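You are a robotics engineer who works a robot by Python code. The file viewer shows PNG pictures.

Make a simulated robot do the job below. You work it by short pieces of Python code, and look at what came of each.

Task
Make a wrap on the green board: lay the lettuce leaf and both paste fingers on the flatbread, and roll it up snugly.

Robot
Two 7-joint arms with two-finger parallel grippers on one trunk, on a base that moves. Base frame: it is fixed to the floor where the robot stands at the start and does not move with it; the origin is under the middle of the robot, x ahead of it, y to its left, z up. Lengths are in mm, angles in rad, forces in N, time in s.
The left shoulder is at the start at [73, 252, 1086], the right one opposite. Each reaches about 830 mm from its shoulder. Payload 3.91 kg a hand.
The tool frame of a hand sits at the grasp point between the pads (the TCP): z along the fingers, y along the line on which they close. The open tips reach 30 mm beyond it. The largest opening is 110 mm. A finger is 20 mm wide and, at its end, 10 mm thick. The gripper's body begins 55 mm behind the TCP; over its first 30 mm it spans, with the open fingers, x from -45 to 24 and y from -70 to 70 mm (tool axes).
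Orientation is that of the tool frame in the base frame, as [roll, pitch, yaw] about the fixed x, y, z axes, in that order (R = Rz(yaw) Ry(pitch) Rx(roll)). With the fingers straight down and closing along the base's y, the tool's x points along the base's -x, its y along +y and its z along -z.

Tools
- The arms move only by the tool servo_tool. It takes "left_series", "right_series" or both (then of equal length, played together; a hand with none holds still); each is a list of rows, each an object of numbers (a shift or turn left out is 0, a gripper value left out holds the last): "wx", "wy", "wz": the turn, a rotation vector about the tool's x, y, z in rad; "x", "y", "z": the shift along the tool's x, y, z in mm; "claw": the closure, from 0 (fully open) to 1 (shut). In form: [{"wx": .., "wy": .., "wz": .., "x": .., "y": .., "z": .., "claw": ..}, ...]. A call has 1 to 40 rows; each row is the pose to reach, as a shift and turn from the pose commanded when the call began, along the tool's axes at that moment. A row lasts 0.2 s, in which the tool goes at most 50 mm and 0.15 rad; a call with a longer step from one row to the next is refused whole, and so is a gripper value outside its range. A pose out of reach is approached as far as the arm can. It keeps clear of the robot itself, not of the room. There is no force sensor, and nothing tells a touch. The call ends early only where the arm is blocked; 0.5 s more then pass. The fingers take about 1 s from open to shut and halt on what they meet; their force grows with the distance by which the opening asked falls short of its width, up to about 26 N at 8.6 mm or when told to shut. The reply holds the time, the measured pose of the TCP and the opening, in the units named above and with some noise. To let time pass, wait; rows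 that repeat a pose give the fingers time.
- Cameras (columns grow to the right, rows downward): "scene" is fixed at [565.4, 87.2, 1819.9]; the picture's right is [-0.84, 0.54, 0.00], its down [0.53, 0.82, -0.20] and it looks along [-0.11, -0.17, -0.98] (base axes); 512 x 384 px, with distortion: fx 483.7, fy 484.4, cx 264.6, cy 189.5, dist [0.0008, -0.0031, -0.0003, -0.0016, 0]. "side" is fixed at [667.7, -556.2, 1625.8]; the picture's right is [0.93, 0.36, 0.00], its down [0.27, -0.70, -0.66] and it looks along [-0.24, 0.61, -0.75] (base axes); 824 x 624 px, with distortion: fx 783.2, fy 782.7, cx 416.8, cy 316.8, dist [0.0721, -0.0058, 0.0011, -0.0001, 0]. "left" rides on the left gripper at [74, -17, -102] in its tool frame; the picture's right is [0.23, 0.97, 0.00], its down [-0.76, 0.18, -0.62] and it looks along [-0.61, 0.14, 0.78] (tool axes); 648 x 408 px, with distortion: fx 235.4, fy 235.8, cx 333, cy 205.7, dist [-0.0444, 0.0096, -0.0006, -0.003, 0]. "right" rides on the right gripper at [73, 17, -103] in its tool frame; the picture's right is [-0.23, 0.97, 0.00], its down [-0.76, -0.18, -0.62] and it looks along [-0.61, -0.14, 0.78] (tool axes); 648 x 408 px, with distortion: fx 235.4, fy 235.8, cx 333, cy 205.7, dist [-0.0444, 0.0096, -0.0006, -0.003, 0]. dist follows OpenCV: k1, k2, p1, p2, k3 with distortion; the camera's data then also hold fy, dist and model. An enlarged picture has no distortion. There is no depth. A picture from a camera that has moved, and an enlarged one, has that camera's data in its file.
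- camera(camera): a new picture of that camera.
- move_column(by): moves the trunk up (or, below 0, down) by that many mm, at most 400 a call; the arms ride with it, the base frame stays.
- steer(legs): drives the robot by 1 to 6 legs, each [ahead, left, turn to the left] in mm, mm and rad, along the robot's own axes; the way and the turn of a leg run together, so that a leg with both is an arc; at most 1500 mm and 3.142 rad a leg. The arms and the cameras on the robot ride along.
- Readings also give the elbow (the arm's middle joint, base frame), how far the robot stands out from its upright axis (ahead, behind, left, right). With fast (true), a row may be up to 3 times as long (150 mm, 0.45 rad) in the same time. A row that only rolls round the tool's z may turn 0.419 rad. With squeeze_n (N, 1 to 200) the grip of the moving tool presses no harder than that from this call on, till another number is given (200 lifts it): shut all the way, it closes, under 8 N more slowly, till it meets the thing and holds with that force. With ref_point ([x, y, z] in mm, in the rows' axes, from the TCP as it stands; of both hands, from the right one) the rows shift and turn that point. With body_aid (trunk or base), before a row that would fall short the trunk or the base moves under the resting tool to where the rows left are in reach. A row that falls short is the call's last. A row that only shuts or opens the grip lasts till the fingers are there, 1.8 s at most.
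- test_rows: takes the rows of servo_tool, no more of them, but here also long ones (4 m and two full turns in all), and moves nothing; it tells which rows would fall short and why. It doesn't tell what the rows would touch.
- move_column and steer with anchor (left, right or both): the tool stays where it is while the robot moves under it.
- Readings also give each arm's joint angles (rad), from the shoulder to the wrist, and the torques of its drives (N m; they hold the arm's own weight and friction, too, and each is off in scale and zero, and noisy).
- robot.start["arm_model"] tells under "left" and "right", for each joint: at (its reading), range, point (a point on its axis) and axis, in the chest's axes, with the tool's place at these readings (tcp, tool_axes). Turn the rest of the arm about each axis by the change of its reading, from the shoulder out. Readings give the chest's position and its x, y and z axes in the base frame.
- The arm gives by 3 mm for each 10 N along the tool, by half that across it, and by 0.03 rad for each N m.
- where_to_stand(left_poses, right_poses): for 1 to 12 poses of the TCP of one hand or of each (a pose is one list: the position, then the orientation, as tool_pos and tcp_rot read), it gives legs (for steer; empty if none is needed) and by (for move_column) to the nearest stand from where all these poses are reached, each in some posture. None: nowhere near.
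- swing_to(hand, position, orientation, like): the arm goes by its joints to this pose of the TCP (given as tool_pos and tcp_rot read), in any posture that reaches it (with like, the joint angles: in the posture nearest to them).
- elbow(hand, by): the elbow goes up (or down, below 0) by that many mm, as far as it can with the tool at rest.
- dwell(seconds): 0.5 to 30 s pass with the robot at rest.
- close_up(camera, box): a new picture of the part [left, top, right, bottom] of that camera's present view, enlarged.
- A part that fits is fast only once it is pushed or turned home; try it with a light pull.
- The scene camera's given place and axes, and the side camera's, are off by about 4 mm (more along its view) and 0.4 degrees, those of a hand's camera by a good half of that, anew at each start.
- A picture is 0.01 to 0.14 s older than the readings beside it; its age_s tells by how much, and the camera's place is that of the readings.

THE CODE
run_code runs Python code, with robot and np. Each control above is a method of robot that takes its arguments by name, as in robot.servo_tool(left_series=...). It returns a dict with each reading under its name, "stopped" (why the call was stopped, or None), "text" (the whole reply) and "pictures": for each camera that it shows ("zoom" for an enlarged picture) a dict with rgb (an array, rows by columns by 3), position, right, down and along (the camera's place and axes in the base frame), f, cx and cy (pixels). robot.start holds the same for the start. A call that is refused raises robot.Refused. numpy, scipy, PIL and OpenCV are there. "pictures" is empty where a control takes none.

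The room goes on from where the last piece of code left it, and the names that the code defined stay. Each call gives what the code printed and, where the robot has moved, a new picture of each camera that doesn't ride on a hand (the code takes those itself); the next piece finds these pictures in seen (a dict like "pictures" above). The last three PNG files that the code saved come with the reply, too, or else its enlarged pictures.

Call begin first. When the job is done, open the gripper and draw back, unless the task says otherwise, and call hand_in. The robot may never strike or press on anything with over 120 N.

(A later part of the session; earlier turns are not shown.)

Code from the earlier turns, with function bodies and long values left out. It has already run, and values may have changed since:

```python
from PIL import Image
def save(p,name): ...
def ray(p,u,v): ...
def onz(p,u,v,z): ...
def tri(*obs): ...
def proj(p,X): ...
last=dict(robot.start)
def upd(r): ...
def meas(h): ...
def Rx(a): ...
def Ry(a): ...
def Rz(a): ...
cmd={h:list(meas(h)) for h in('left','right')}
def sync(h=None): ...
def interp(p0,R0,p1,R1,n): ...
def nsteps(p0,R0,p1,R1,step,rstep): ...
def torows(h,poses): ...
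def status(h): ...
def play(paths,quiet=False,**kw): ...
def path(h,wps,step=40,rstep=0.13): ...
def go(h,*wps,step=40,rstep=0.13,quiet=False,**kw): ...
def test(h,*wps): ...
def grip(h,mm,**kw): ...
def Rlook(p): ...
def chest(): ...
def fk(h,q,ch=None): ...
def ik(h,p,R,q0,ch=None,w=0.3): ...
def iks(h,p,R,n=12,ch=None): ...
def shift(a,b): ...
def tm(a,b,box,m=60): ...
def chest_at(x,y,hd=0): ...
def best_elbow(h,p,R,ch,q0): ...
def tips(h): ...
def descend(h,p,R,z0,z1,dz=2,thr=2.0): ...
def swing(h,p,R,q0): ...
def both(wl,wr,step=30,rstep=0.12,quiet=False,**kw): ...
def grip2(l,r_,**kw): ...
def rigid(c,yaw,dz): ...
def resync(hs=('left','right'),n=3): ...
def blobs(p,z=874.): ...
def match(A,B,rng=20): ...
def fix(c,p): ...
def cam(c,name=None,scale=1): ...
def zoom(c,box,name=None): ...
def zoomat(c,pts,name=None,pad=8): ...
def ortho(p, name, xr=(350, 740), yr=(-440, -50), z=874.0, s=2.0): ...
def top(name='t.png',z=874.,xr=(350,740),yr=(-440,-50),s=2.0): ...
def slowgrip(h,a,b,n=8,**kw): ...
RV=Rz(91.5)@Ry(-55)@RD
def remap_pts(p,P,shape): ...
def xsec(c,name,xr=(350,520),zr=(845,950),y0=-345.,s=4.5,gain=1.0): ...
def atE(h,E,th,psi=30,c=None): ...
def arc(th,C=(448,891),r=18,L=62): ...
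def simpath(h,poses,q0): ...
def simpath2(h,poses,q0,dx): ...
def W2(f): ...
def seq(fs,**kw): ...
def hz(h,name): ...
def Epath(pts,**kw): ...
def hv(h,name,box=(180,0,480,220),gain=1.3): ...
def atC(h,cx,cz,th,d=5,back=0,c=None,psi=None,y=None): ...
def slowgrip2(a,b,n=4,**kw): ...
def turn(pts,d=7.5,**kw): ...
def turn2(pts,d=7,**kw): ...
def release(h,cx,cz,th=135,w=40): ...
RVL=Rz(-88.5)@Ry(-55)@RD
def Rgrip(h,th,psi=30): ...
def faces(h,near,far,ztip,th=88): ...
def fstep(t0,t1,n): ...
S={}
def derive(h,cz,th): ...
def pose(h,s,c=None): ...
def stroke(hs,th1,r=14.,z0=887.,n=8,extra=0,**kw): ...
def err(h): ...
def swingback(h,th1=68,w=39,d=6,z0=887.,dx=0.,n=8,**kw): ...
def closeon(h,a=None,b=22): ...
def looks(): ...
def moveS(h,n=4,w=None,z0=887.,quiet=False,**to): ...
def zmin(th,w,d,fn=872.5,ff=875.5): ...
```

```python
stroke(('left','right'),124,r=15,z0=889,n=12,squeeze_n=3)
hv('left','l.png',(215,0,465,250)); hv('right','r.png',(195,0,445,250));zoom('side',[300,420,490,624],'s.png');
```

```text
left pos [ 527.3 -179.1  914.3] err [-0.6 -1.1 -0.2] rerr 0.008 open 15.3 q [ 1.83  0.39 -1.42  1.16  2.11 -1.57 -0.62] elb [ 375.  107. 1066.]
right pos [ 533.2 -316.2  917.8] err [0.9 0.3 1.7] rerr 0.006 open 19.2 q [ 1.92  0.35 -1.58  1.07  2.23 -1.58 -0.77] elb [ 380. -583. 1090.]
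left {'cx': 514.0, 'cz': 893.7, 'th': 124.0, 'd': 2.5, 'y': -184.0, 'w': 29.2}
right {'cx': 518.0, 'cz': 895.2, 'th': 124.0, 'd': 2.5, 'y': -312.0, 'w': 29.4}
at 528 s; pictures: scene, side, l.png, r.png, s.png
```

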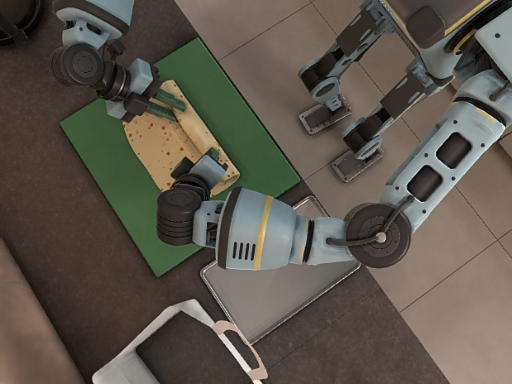

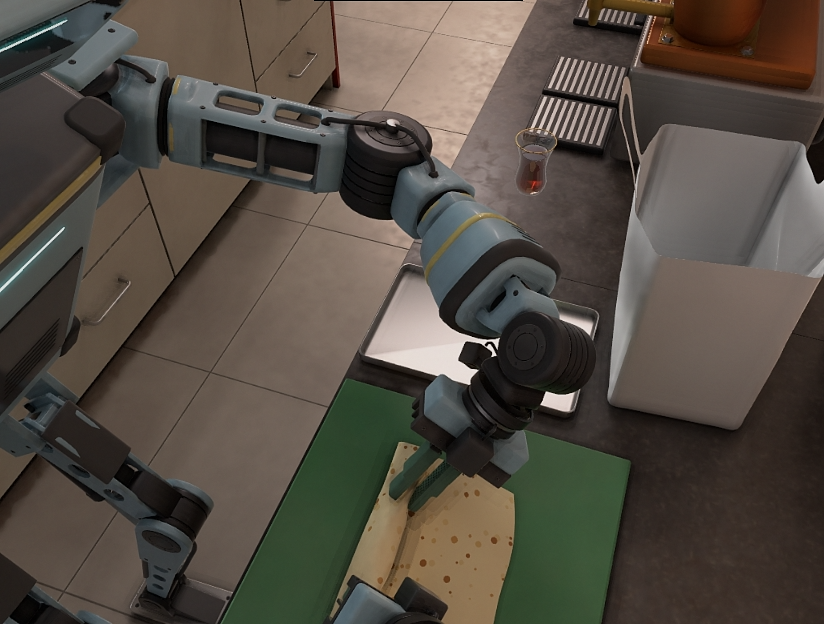

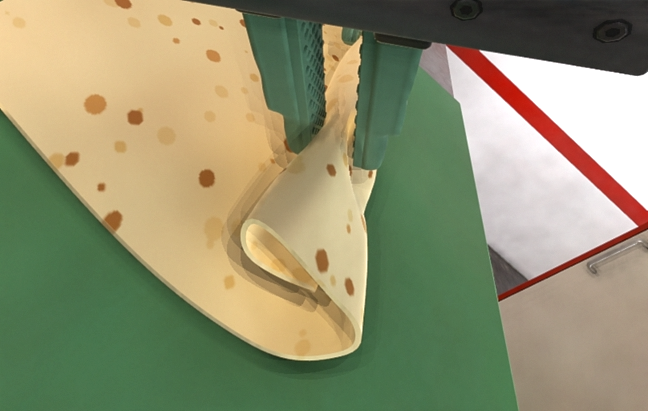

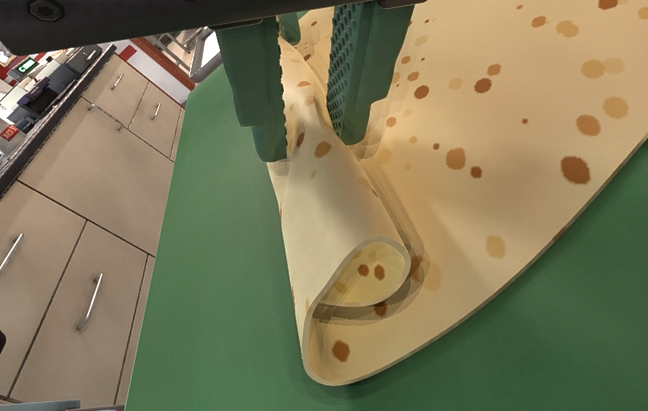

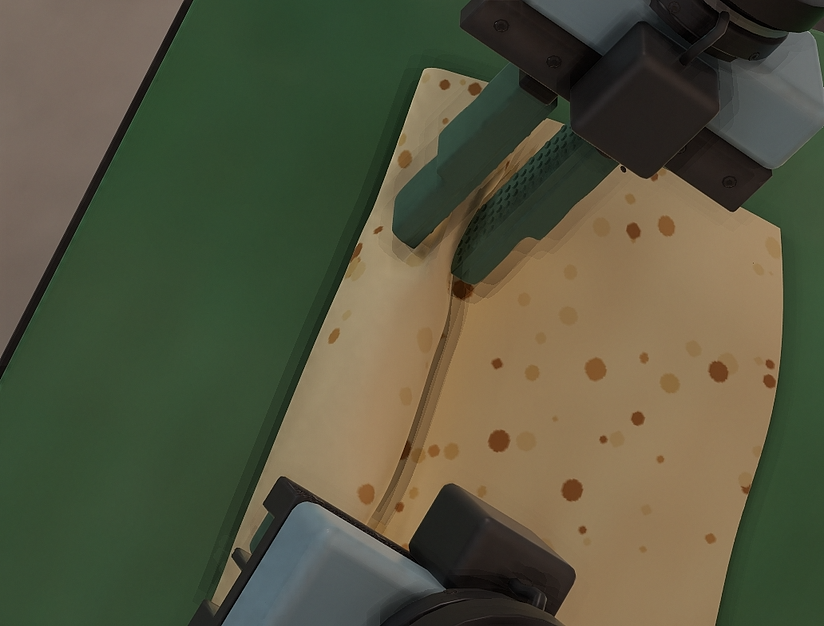

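```python
zoom('scene',[130,60,270,200],'t0.png')
P={}
for h in ('left','right'):
    s0=dict(S[h]);P[h]=[]
    for t in np.linspace(0,1,8)[1:]:
        s=dict(s0);s['th']=124-34*t;s['cx']=s0['cx']-9*t;s['cz']=s0['cz']+(893-s0['cz'])*t
        P[h].append(pose(h,s))
    S[h]=s
play(P,squeeze_n=3)
slowgrip2(18,54,6,squeeze_n=3)
upd(robot.dwell(seconds=0.6))
hv('left','l.png',(215,0,465,250)); hv('right','r.png',(195,0,445,250));zoom('side',[300,420,490,624],'s.png');
```

```text
left pos [ 502.5 -180.1  921.4] err [-2.3 -1.3  3.2] rerr 0.006 open 13.6 q [ 1.88  0.62 -1.47  1.78  1.63 -1.15 -0.43] elb [ 348.  176. 1083.]
right pos [ 509.4 -316.4  924.9] err [0.1 0.8 6.7] rerr 0.006 open 19.2 q [ 2.    0.62 -1.62  1.72  1.79 -1.08 -0.58] elb [ 350. -665. 1117.]
open 53.5 54.4 None
at 532 s; pictures: scene, side, l.png, r.png, s.png
```

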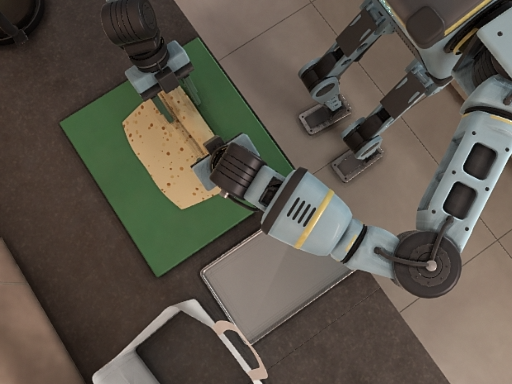

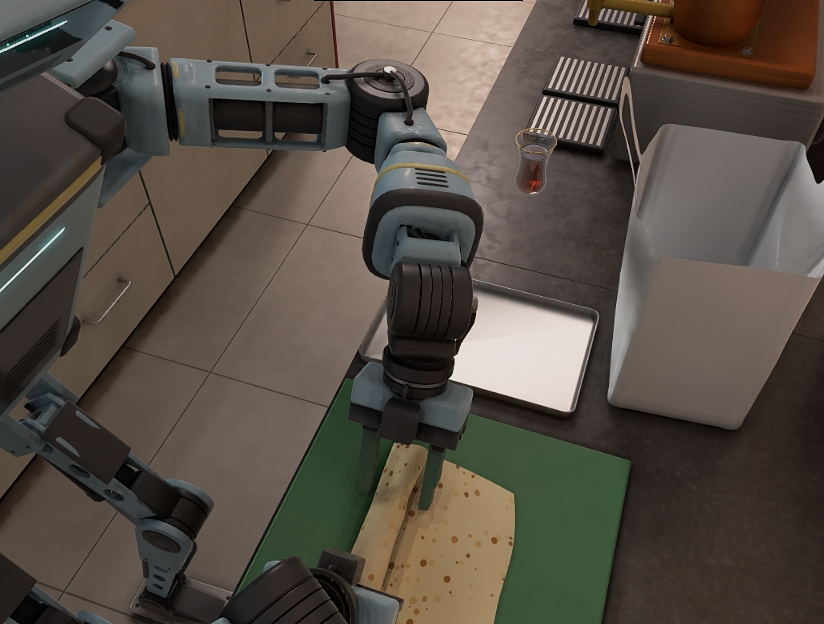

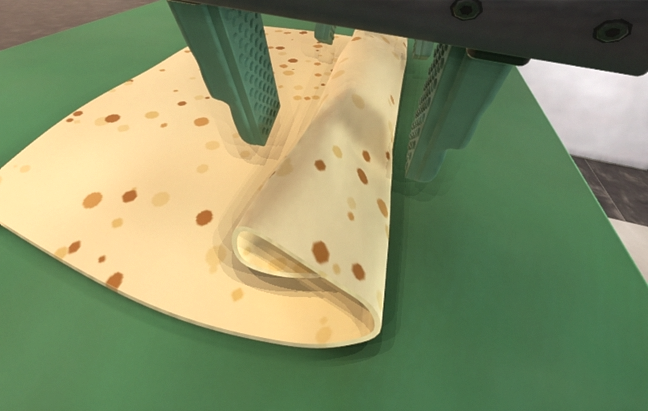

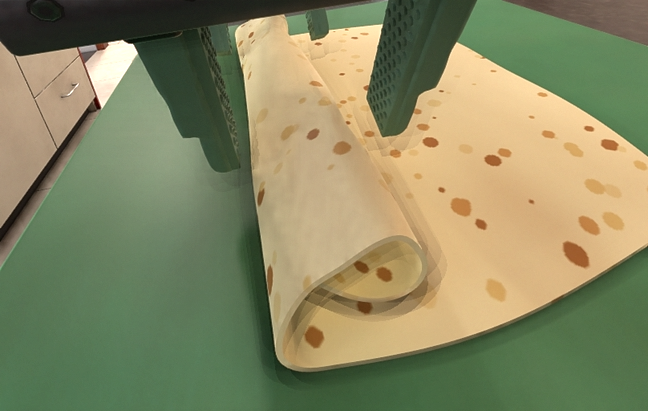

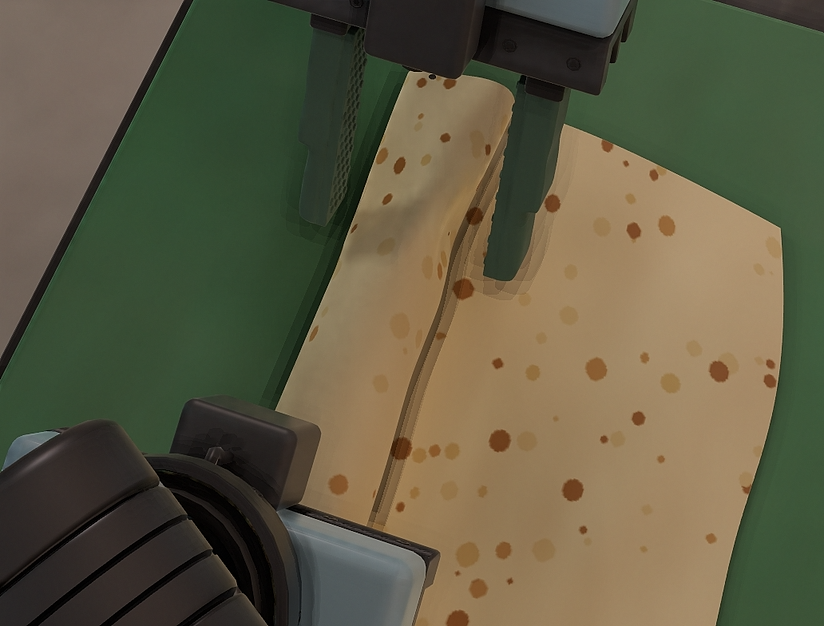

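```python
print(np.round(RV,2),np.round(RVL,2))
seq([lambda h:(cmd[h][0]+np.array([0,0,45.]),cmd[h][1])],step=15)
XR=505
print(test('right',((XR+15,-430,950),RV),((XR+15,-430,910),RV)))
print(test('left',((XR-15,-62,953),RVL),((XR-15,-62,913),RVL)))
```

```text
[[ 0.02 -1.   -0.02]
 [-0.57 -0.03  0.82]
 [-0.82  0.   -0.57]] [[-0.02  1.    0.02]
 [ 0.57  0.03 -0.82]
 [-0.82  0.   -0.57]]
left pos [ 504.9 -177.9  961.4] err [ 0.1  0.9 -1.8] rerr 0.007 open 53.5 q [ 1.95  0.62 -1.44  1.78  1.7  -1.2  -0.42] elb [ 348.  175. 1106.]
right pos [ 510.5 -317.   961.9] err [ 1.2  0.2 -1.3] rerr 0.005 open 54.4 q [ 2.08  0.62 -1.61  1.73  1.85 -1.12 -0.57] elb [ 349. -668. 1137.]
every row is in reach
{'stopped': None, 'text': 'every row is in reach', 'every row is in reach': '', 'pictures': {}}
every row is in reach
{'stopped': None, 'text': 'every row is in reach', 'every row is in reach': '', 'pictures': {}}
at 533 s; pictures: scene, side
```

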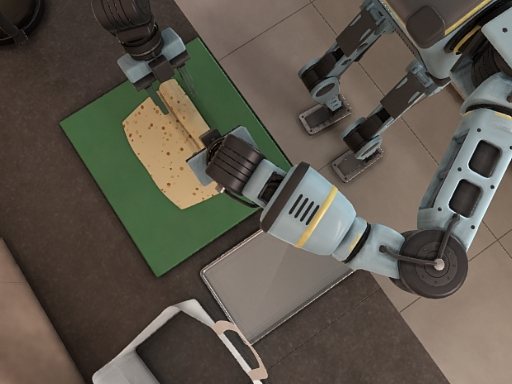

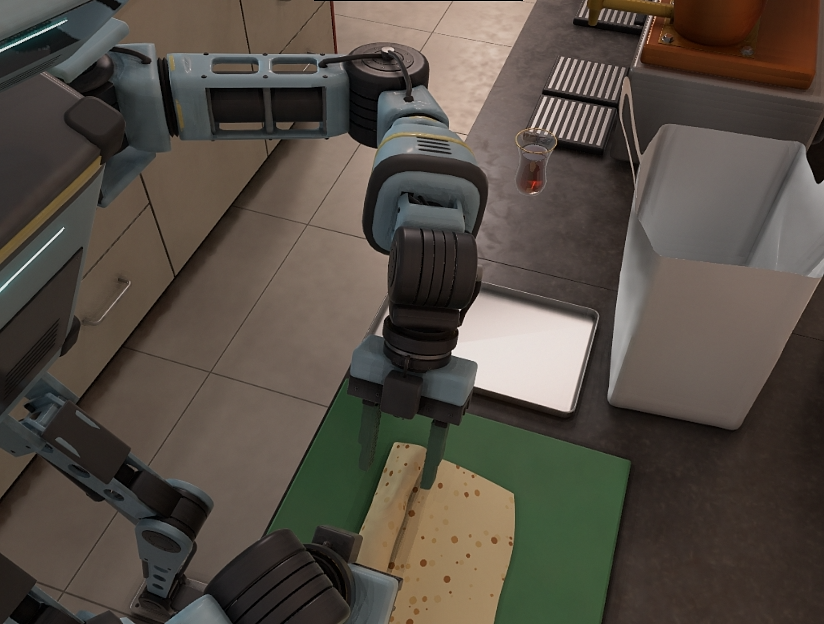

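```python
def viewers(XR):
    both([((XR-15,-62,960),RVL,0.0),((XR-15,-62,913),RVL,0.0)],[((XR+15,-430,958),RV,0.0),((XR+15,-430,910),RV,0.0)],step=25,rstep=0.1)
viewers(XR)
xsec('right','r.png',xr=(460,640),zr=(850,950),y0=-355.,gain=1.3)
xsec('left','l.png',xr=(460,640),zr=(850,950),y0=-140.,gain=1.3)
top('t.png',xr=(420,680),yr=(-400,-90),s=2.5);
```

```text
left pos [490.1 -61.9 912.7] err [ 0.1  0.1 -0.3] rerr 0.006 open 110.2 q [ 1.53  1.02 -1.22  1.8   2.12 -0.95 -1.11] elb [ 236.  277. 1039.]
right pos [ 519.6 -429.7  907.8] err [-0.4  0.3 -2.2] rerr 0.006 open 109.7 q [ 1.66  0.95 -1.37  1.62  2.25 -1.   -1.27] elb [ 265. -751. 1055.]
at 535 s; pictures: scene, side, r.png, l.png, t.png
```

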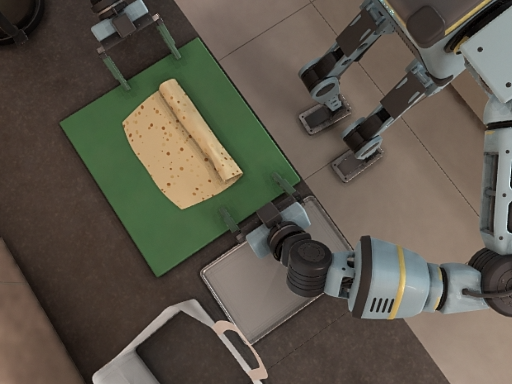

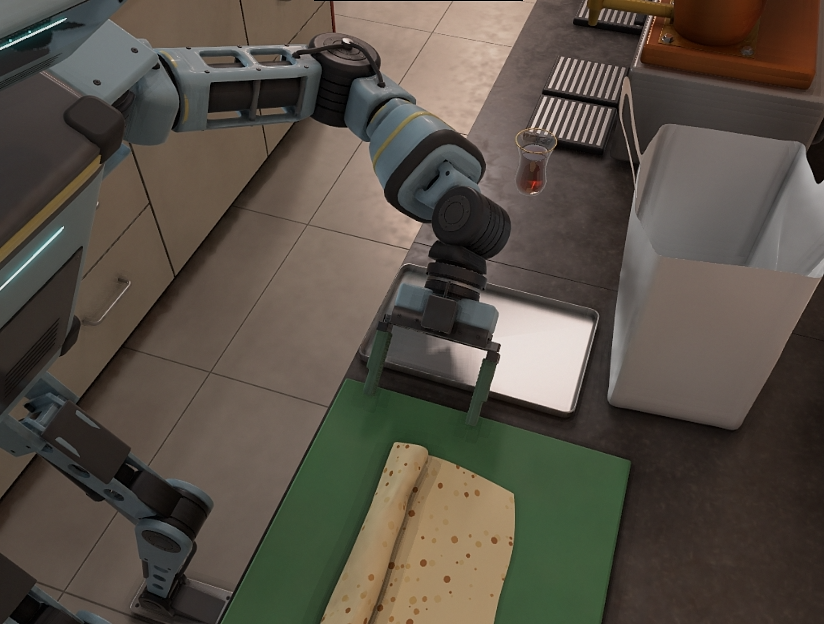

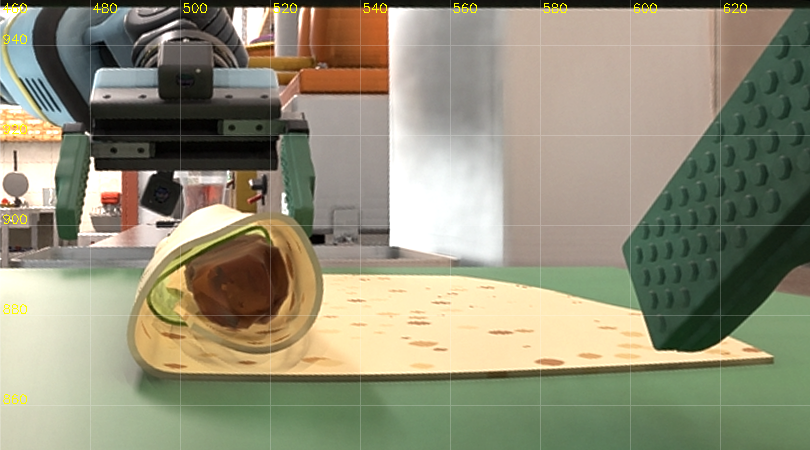

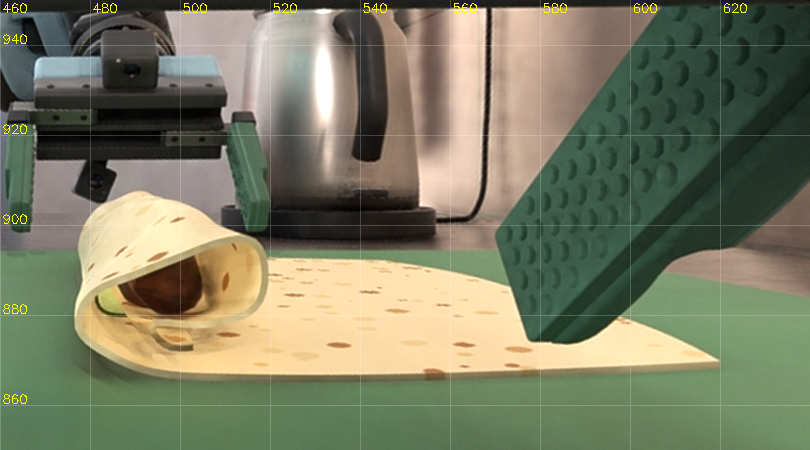

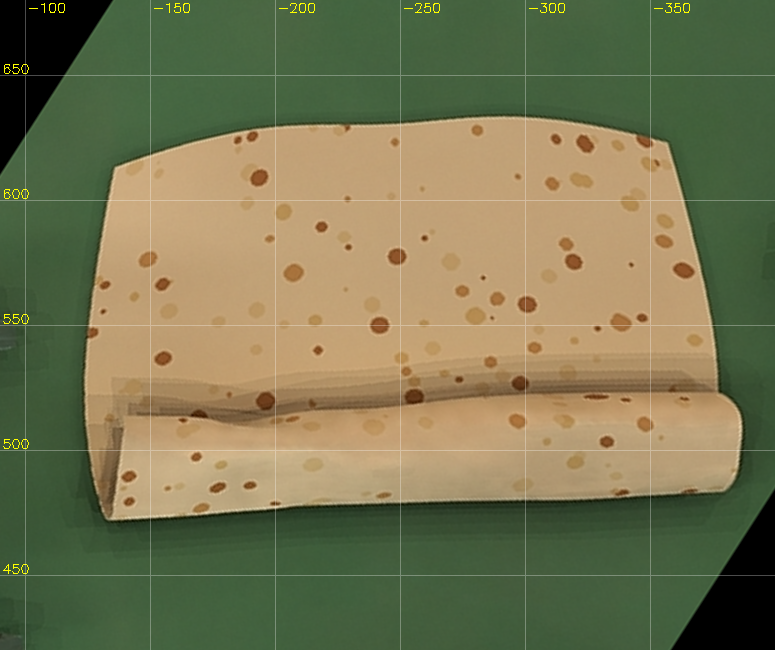

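```python
S['left'].update(cx=500.5,cz=891,th=88,d=5,y=-195);S['right'].update(cx=507.5,cz=891,th=88,d=5,y=-305)
def above(h,dz,w): 
    p,R,c=pose(h,S[h],1-w/110);return (p+np.array([0,0,dz]),R,c)
both([((XR-15,-62,960),RVL,0.3),above('left',55,52)],[((XR+15,-430,958),RV,0.3),above('right',55,52)],step=25,rstep=0.1)
resync()
seq([lambda h:above(h,30,52),lambda h:above(h,0,52)],step=8)
hv('left','l.png',(215,0,465,250)); hv('right','r.png',(195,0,445,250));zoom('side',[300,420,490,624],'s.png');
```

```text
left pos [ 498.9 -191.5  969. ] err [-0.6 -1.7  0.3] rerr 0.009 open 80.1 q [ 1.98  0.61 -1.45  1.82  1.66 -1.19 -0.34] elb [ 353.  174. 1114.]
right pos [ 506.3 -310.3  968.8] err [-0.6 -0.   0.1] rerr 0.004 open 79.9 q [ 2.1   0.62 -1.61  1.77  1.81 -1.1  -0.53] elb [ 349. -668. 1143.]
left resync [-0.7 -1.9  0.9] 0.007
right resync [-0.4  0.2  0.4] 0.006
left pos [ 500.2 -189.   913.5] err [ 0.7  0.8 -0.2] rerr 0.004 open 53.0 q [ 1.88  0.62 -1.51  1.81  1.57 -1.1  -0.38] elb [ 350.  178. 1086.]
right pos [ 510.  -309.3  913.1] err [ 3.1  1.  -0.6] rerr 0.005 open 52.0 q [ 1.99  0.61 -1.64  1.74  1.73 -1.03 -0.56] elb [ 349. -662. 1110.]
at 541 s; pictures: scene, side, l.png, r.png, s.png
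```

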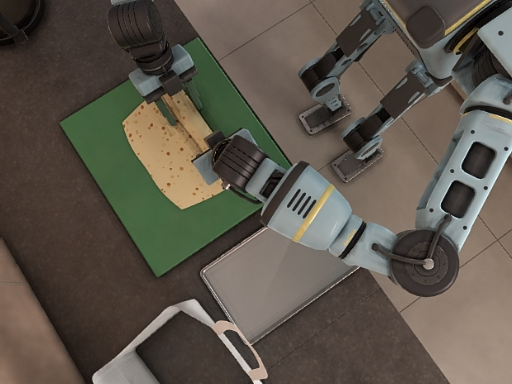

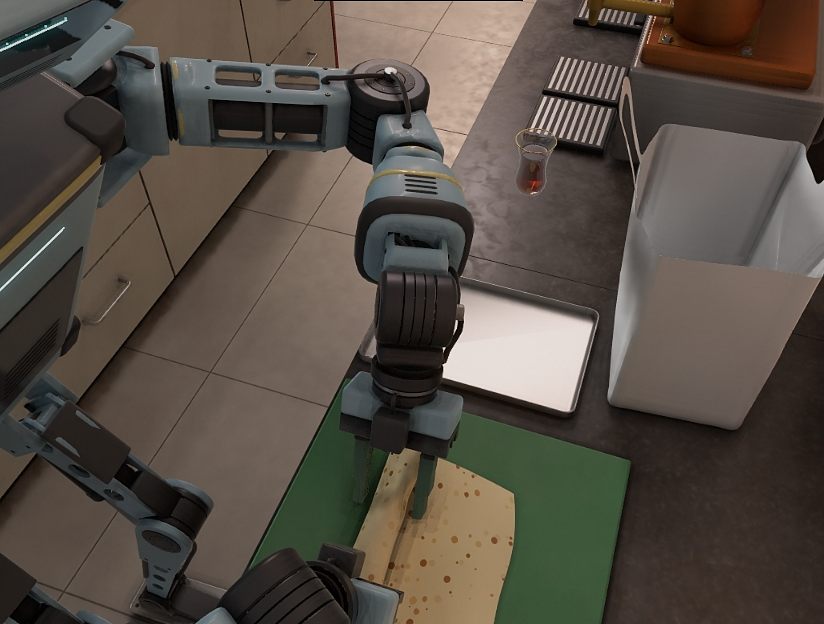

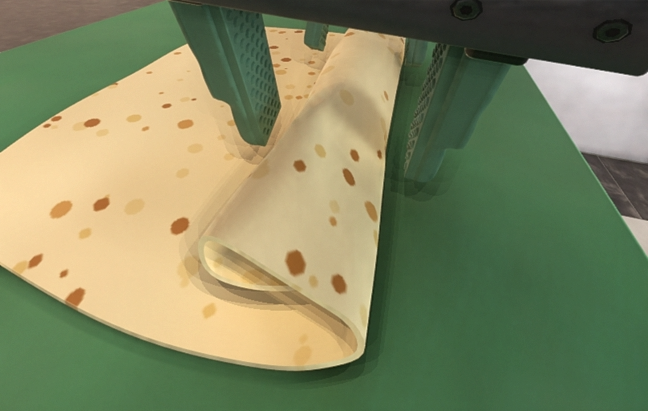

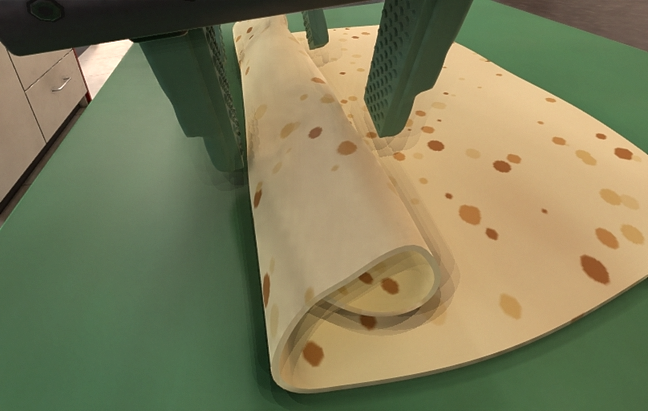

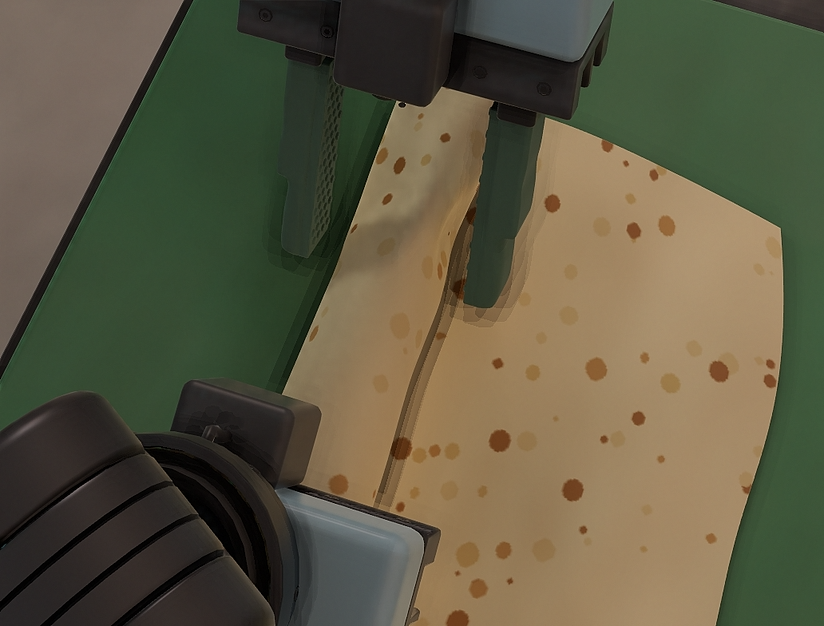

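```python
def moveS2(n=4,w=None,z0=890.,quiet=False,per=None,**to):
    P={}
    for h in ('left','right'):
        s0=dict(S[h]);P[h]=[];w_=last[h+'_opening'] if w is None else max(w,0)
        tt=dict(to);tt.update((per or {}).get(h,{}))
        for t in np.linspace(0,1,n+1)[1:]:
            s=dict(s0)
            for k,v in tt.items(): s[k]=s0[k]+(v-s0[k])*t
            s['cz']=max(s0['cz']+(z0-s0['cz'])*min(1,2*t),zmin(s['th'],w_,s['d']))
            P[h].append(pose(h,s,None if w is None else 1-w/110))
        S[h]=s
    play(P,quiet=quiet)
moveS2(n=4,w=46,th=75,d=6,per={'right':dict(cx=506)})
slowgrip2(44,23,5,squeeze_n=3)
print(err('left'),err('right'))
hv('left','l.png',(215,0,465,250)); hv('right','r.png',(195,0,445,250));zoom('side',[300,420,490,624],'s.png');
```

```text
left pos [ 494.3 -187.9  910.2] err [-0.4  2.2 -1. ] rerr 0.007 open 45.4 q [ 1.88  0.67 -1.54  1.97  1.28 -1.02 -0.24] elb [ 338.  192. 1081.]
right pos [ 501.8 -311.   910.6] err [ 1.2 -0.4 -0.6] rerr 0.006 open 45.2 q [ 2.03  0.68 -1.71  1.93  1.43 -0.88 -0.39] elb [ 339. -682. 1117.]
open 29.2 31.1 None
[-0.9  2.4 -1.5] [ 1.1  0.1 -0.9]
at 544 s; pictures: scene, side, l.png, r.png, s.png
```

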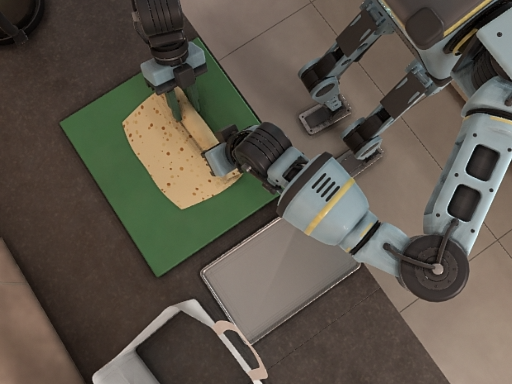

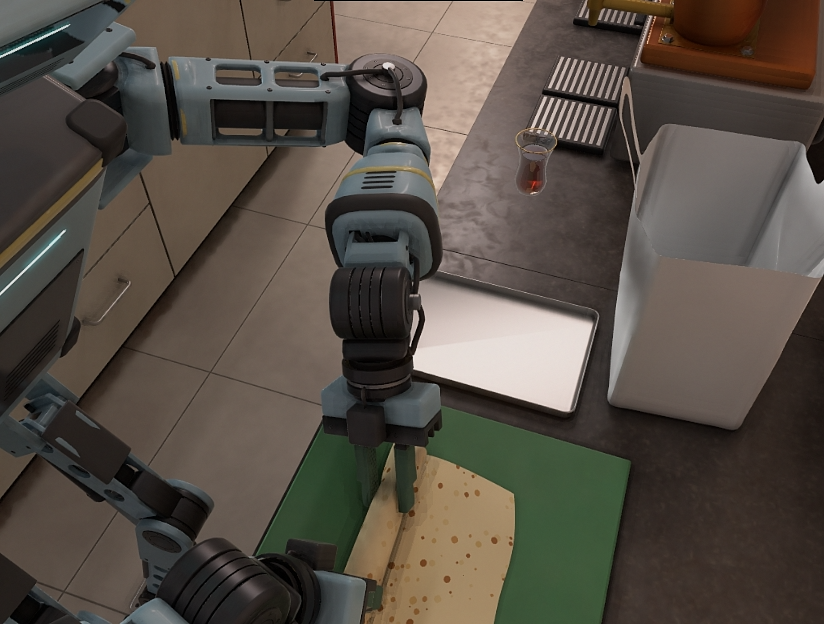

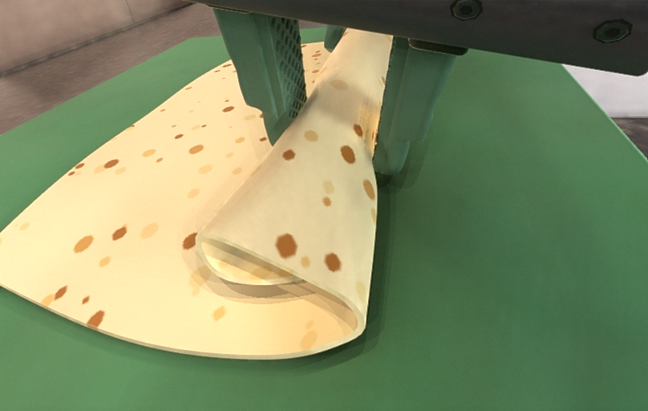

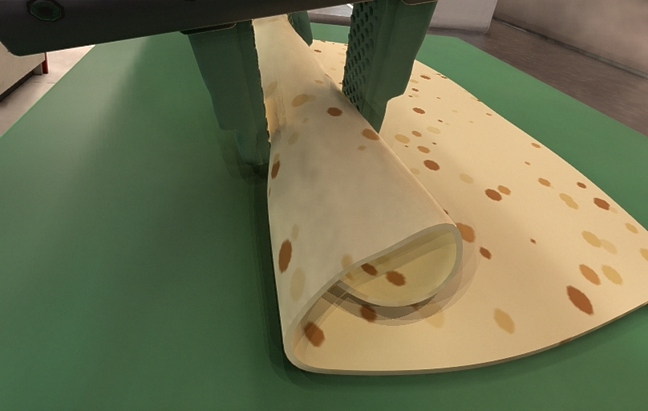

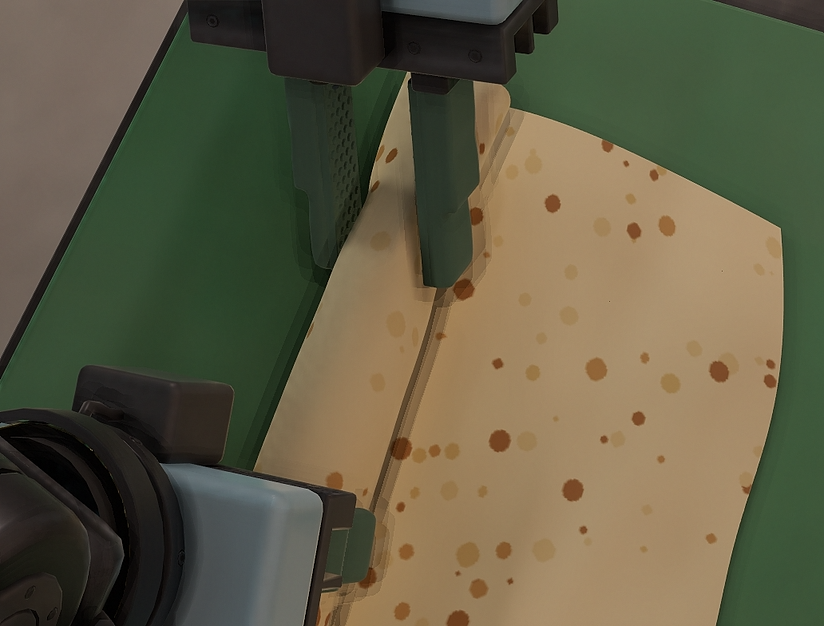

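```python
def looks():
    hv('left','l.png',(215,0,465,250)); hv('right','r.png',(195,0,445,250));zoom('side',[320,420,510,624],'s.png')
stroke(('left','right'),119,r=15,z0=890,n=10,squeeze_n=3);looks()
```

```text
left pos [ 521.8 -187.6  912.9] err [-0.5  1.5 -2. ] rerr 0.004 open 29.1 q [ 1.84  0.42 -1.44  1.27  2.06 -1.47 -0.6 ] elb [ 372.  115. 1069.]
right pos [ 530.2 -309.   914.3] err [ 2.   0.6 -1.1] rerr 0.009 open 31.3 q [ 1.93  0.37 -1.58  1.16  2.19 -1.49 -0.76] elb [ 382. -590. 1091.]
left {'cx': 512.0, 'cz': 896.0, 'th': 119.0, 'd': 6.0, 'y': -195.0, 'w': 29.2}
right {'cx': 517.5, 'cz': 896.4, 'th': 119.0, 'd': 6.0, 'y': -305.0, 'w': 29.4}
at 547 s; pictures: scene, side, l.png, r.png, s.png
```

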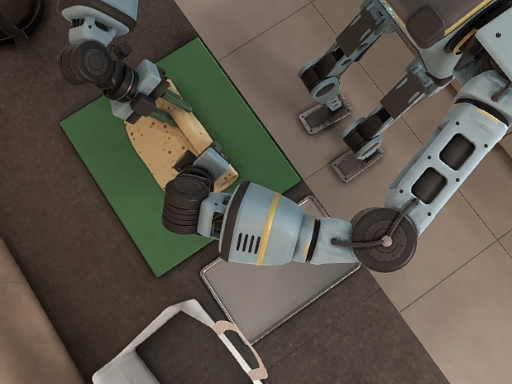

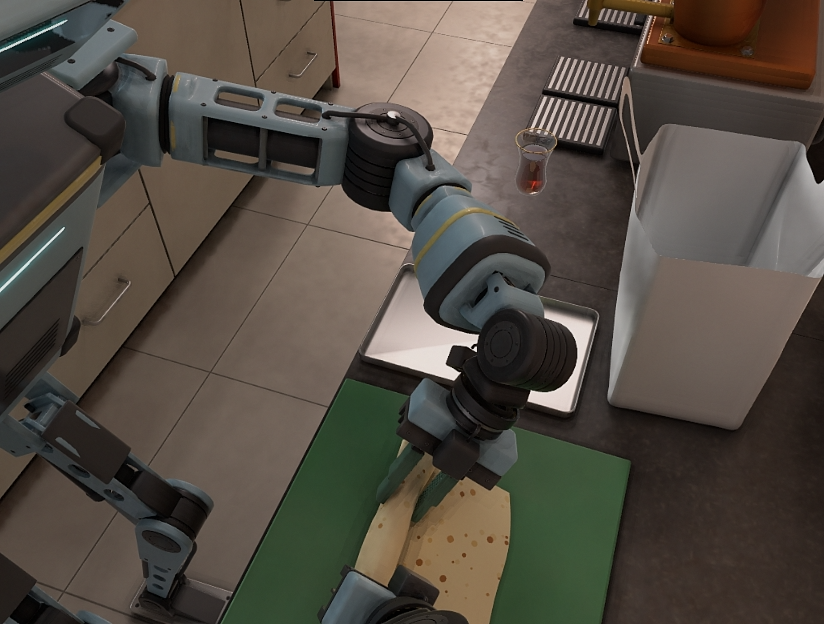

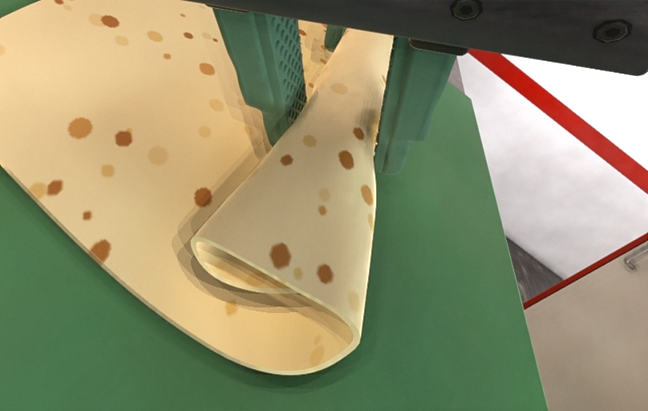

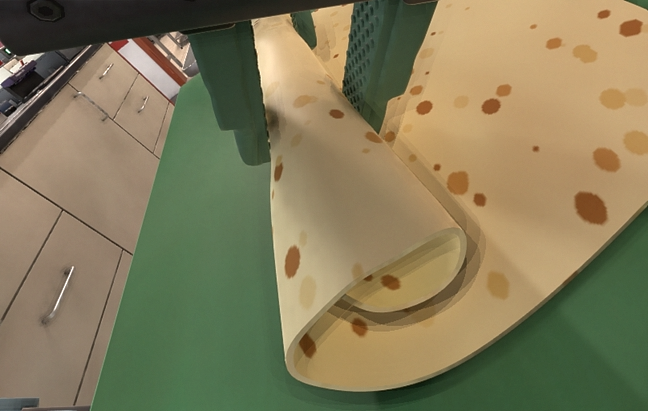

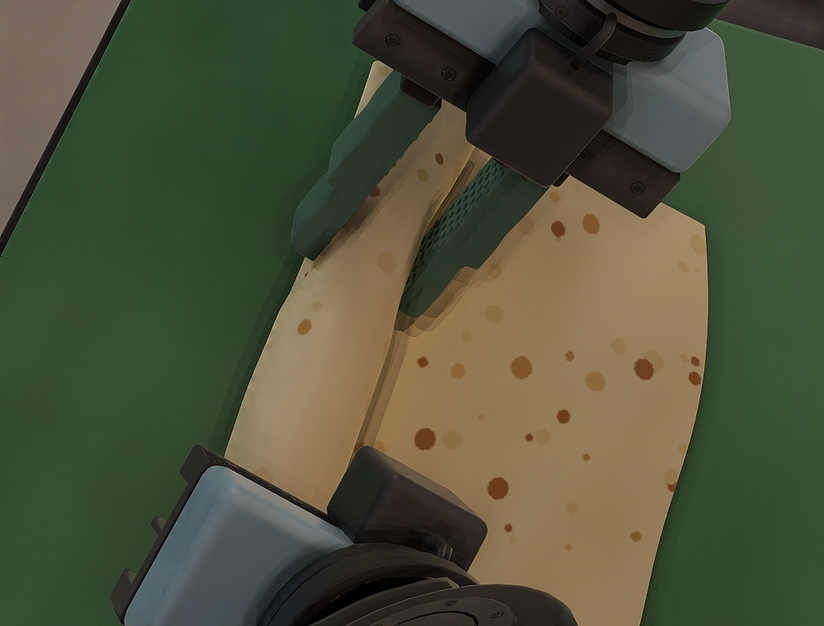

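```python
swingback('left',75,w=47,d=6,n=8,dx=1,z0=890)
hv('left','l0.png',(215,0,465,250))
closeon('left',b=23)
swingback('right',75,w=48,d=6,n=8,dx=1,z0=890)
hv('right','r0.png',(195,0,445,250))
closeon('right',b=23);zoom('side',[320,420,510,624],'s.png');
```

```text
opened 46.3 [-0.9  0.5 -1.5]
left pos [ 506.9 -188.   909.5] err [-0.3  2.1 -1.8] rerr 0.006 open 46.7 q [ 1.9   0.65 -1.57  1.92  1.31 -0.99 -0.27] elb [ 343.  184. 1091.]
left {'cx': 513.0, 'cz': 890.3, 'th': 75.0, 'd': 6.0, 'y': -195.0, 'w': 29.2}
left opening 30.0 None
opened 47.9 [ 0.9  0.4 -1.8]
right pos [ 514.4 -308.8  910.2] err [ 1.3  1.8 -1.2] rerr 0.01 open 47.9 q [ 2.03  0.66 -1.72  1.88  1.46 -0.87 -0.44] elb [ 343. -674. 1121.]
right {'cx': 518.5, 'cz': 890.5, 'th': 75.0, 'd': 6.0, 'y': -305.0, 'w': 29.4}
right opening 34.4 None
at 557 s; pictures: scene, side, l0.png, r0.png, s.png
```

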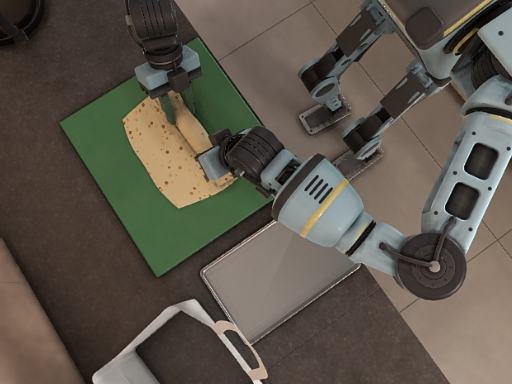

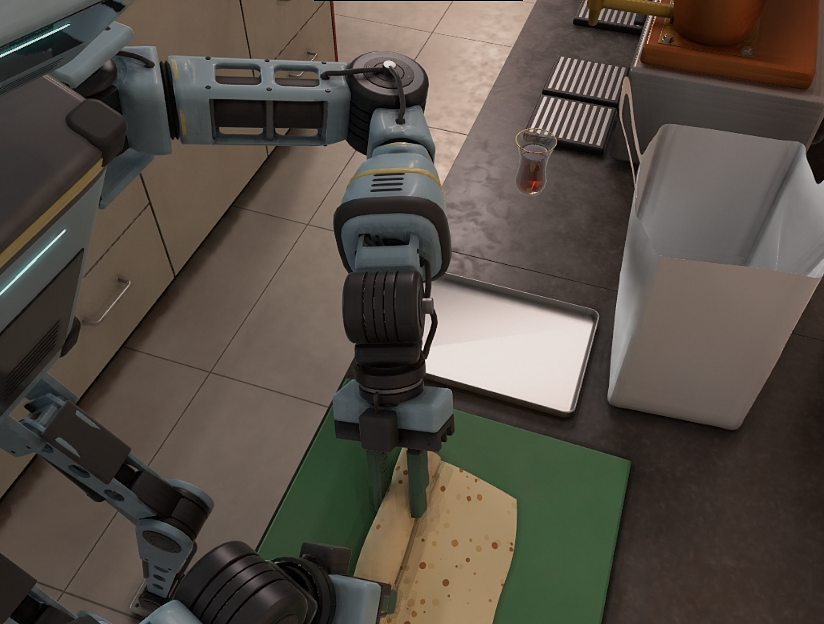

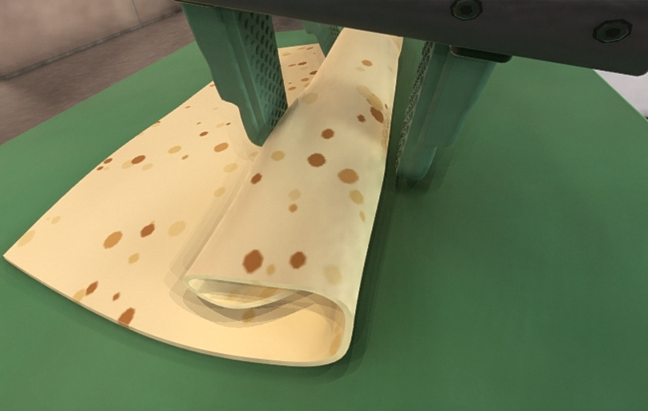

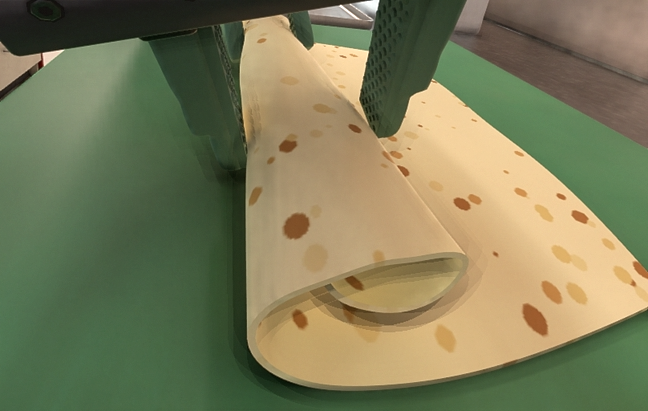

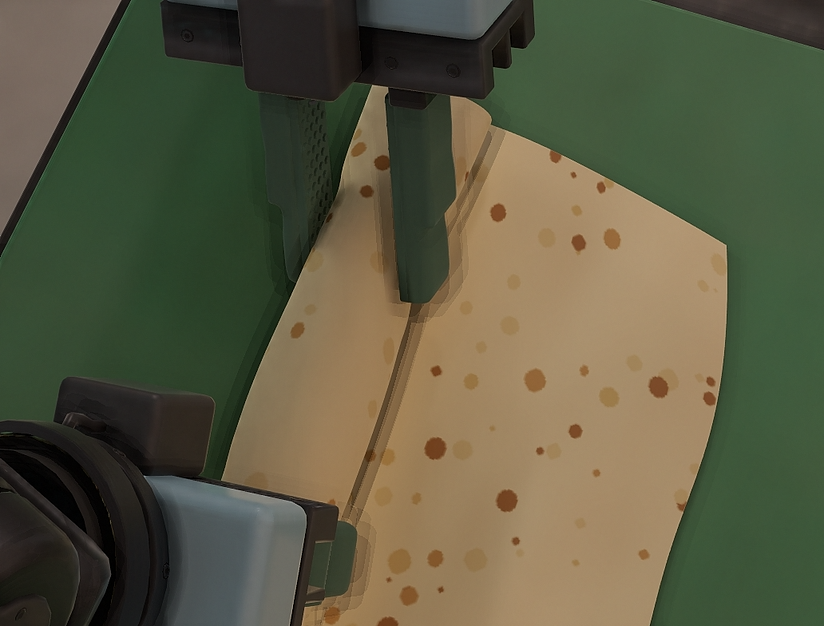

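```python
_z2=zmin
def zmin(th,w,d,fn=873.0,ff=877.5): return _z2(th,w,d,fn,ff)
def tail():
    p=zoom('side',[400,440,560,624]);im=p['rgb'].astype(int)
    out=[]
    for y in (-170,-200,-230):
        xs=np.arange(560,680,0.25);P=np.stack([xs,np.full_like(xs,y),np.full_like(xs,874)],1)
        v=remap_pts(p,P,(1,len(xs))).astype(int)[0]
        b=(v[:,0]-v[:,1])>5
        i=np.nonzero(b)[0]
        out.append(round(float(xs[i[-1]]),1) if len(i) else None)
    print('tail',out);return out
tail()
stroke(('left','right'),117,r=16,z0=891,n=10,squeeze_n=3);tail();looks()
```

```text
tail [624.5, 629.8, 630.2]
left pos [ 534.8 -188.4  914. ] err [ 0.5  0.7 -2.8] rerr 0.001 open 30.0 q [ 1.86  0.4  -1.45  1.23  2.05 -1.46 -0.63] elb [ 375.  109. 1074.]
right pos [ 541.7 -308.4  917.8] err [ 1.4  1.2 -0.1] rerr 0.008 open 34.8 q [ 1.95  0.36 -1.61  1.12  2.2  -1.48 -0.8 ] elb [ 380. -587. 1100.]
left {'cx': 524.7, 'cz': 897.5, 'th': 117.0, 'd': 6.0, 'y': -195.0, 'w': 29.2}
right {'cx': 530.2, 'cz': 898.5, 'th': 117.0, 'd': 6.0, 'y': -305.0, 'w': 29.4}
tail [620.5, 626.2, 627.5]
at 559 s; pictures: scene, side, l.png, r.png, s.png
```

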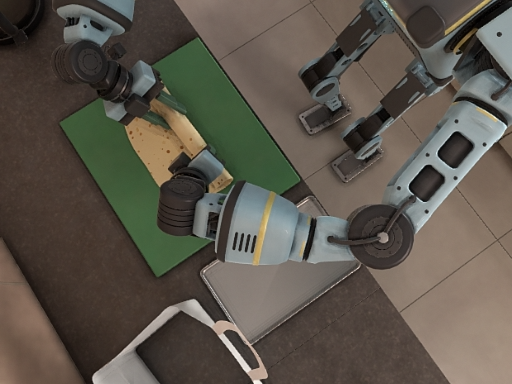

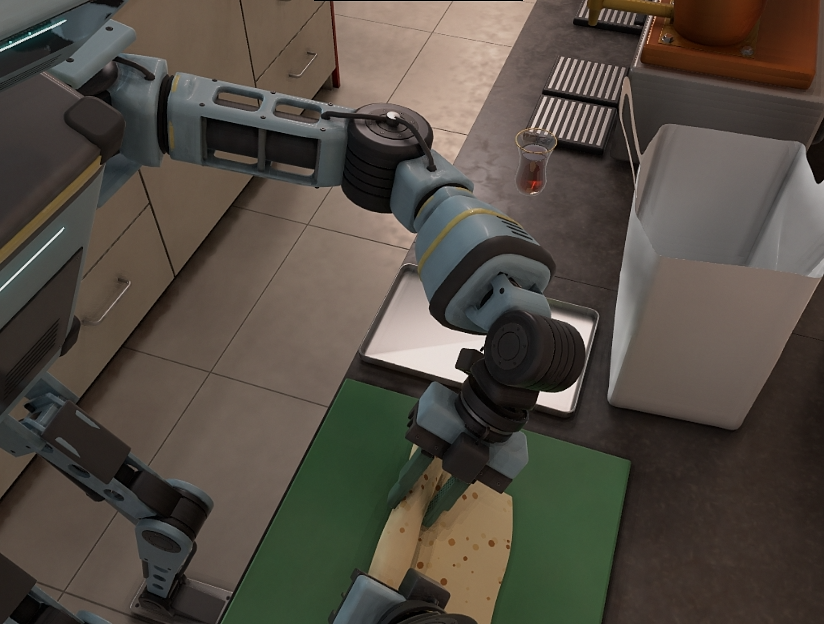

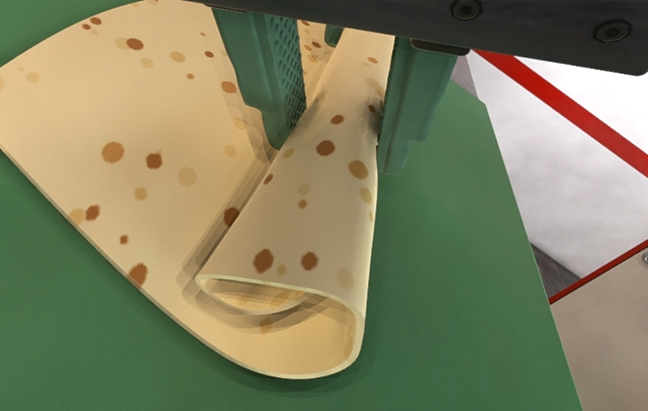

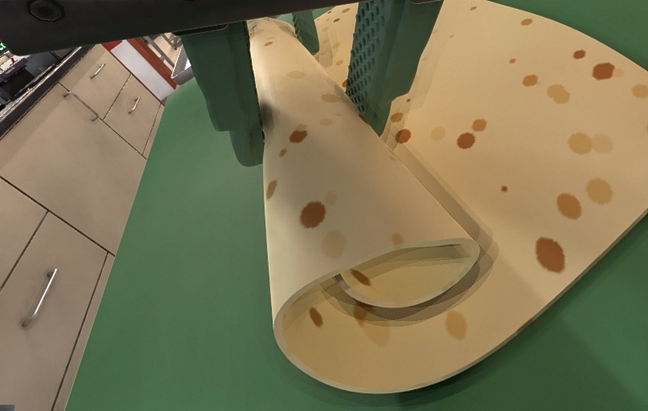

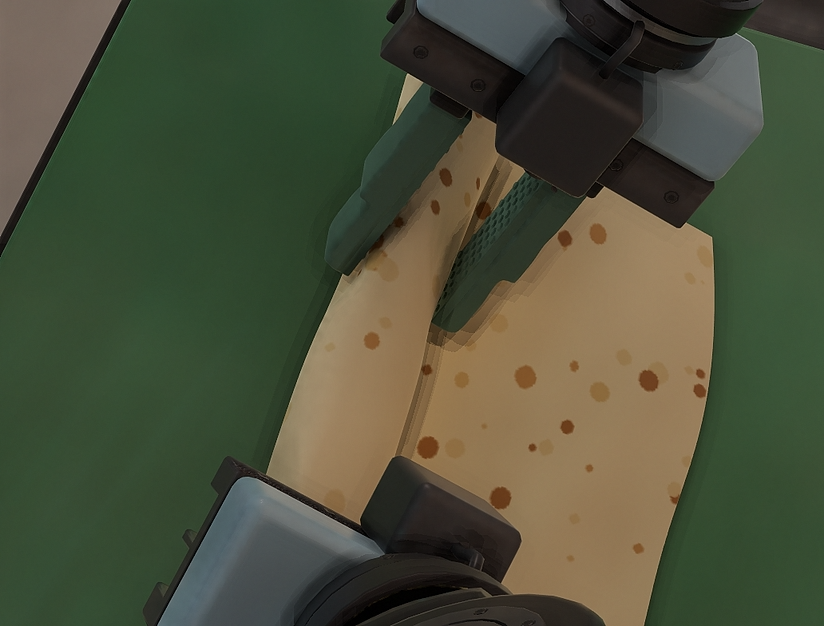

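```python
def setdown(th=104,z=891,back=8,n=5):
    P={}
    for h in ('left','right'):
        s0=dict(S[h]);P[h]=[]
        for t in np.linspace(0,1,n+1)[1:]:
            s=dict(s0);s['th']=s0['th']+(th-s0['th'])*t;s['cx']=s0['cx']-back*t
            s['cz']=max(s0['cz']+(z-s0['cz'])*t,zmin(s['th'],last[h+'_opening']+1,s['d']))
            P[h].append(pose(h,s))
        S[h]=s
    play(P,squeeze_n=3);print(S['left']['cz'],S['right']['cz'])
setdown();tail()
moveS2(n=4,w=56,z0=896,th=95)
seq([lambda h:(cmd[h][0]+np.array([0,0,50.]),cmd[h][1])],step=15);tail()
XR=522;viewers(XR)
def xs2(x0=470):
    a=xsec('right',None,xr=(x0,x0+110),zr=(855,930),y0=-362.,s=6,gain=1.3)
    b=xsec('left',None,xr=(x0,x0+110),zr=(855,930),y0=-132.,s=6,gain=1.3)
    Image.fromarray(np.vstack([a,b])).save('x.png')
xs2();top('t.png',xr=(420,680),yr=(-400,-90),s=2.5);
```

```text
left pos [ 520.7 -186.8  912.1] err [-1.1  2.6 -1.8] rerr 0.002 open 29.6 q [ 1.88  0.51 -1.48  1.5   1.89 -1.27 -0.55] elb [ 364.  139. 1080.]
right pos [ 528.7 -309.3  913.8] err [ 1.   0.6 -0.7] rerr 0.01 open 34.5 q [ 1.99  0.49 -1.64  1.42  2.05 -1.24 -0.73] elb [ 368. -626. 1109.]
892.8868177374135 893.4674302868527
tail [617.2, 622.8, 624.0]
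left pos [ 516.7 -187.6  914.9] err [-1.7  2.  -2.7] rerr 0.007 open 55.6 q [ 1.9   0.56 -1.5   1.64  1.75 -1.17 -0.49] elb [ 358.  159. 1085.]
right pos [ 524.8 -309.6  915.6] err [ 0.4  0.5 -2. ] rerr 0.01 open 56.6 q [ 2.    0.55 -1.65  1.57  1.91 -1.12 -0.68] elb [ 363. -648. 1110.]
left pos [ 518.4 -188.4  966.7] err [-0.   1.2 -0.9] rerr 0.008 open 55.6 q [ 1.96  0.56 -1.44  1.65  1.8  -1.25 -0.46] elb [ 360.  158. 1110.]
right pos [ 523.8 -308.5  965.5] err [-0.6  1.6 -2.1] rerr 0.008 open 56.2 q [ 2.08  0.56 -1.62  1.59  1.96 -1.18 -0.64] elb [ 359. -647. 1139.]
tail [617.2, 623.0, 624.2]
left pos [508.3 -60.1 909.9] err [ 1.3  1.9 -3.1] rerr 0.007 open 109.6 q [ 1.55  0.99 -1.24  1.72  2.14 -0.97 -1.14] elb [ 249.  271. 1046.]
right pos [ 536.4 -430.9  906.6] err [-0.6 -0.9 -3.4] rerr 0.005 open 109.8 q [ 1.7   0.91 -1.4   1.54  2.28 -1.02 -1.3 ] elb [ 279. -742. 1054.]
at 565 s; pictures: scene, side, x.png, t.png
```

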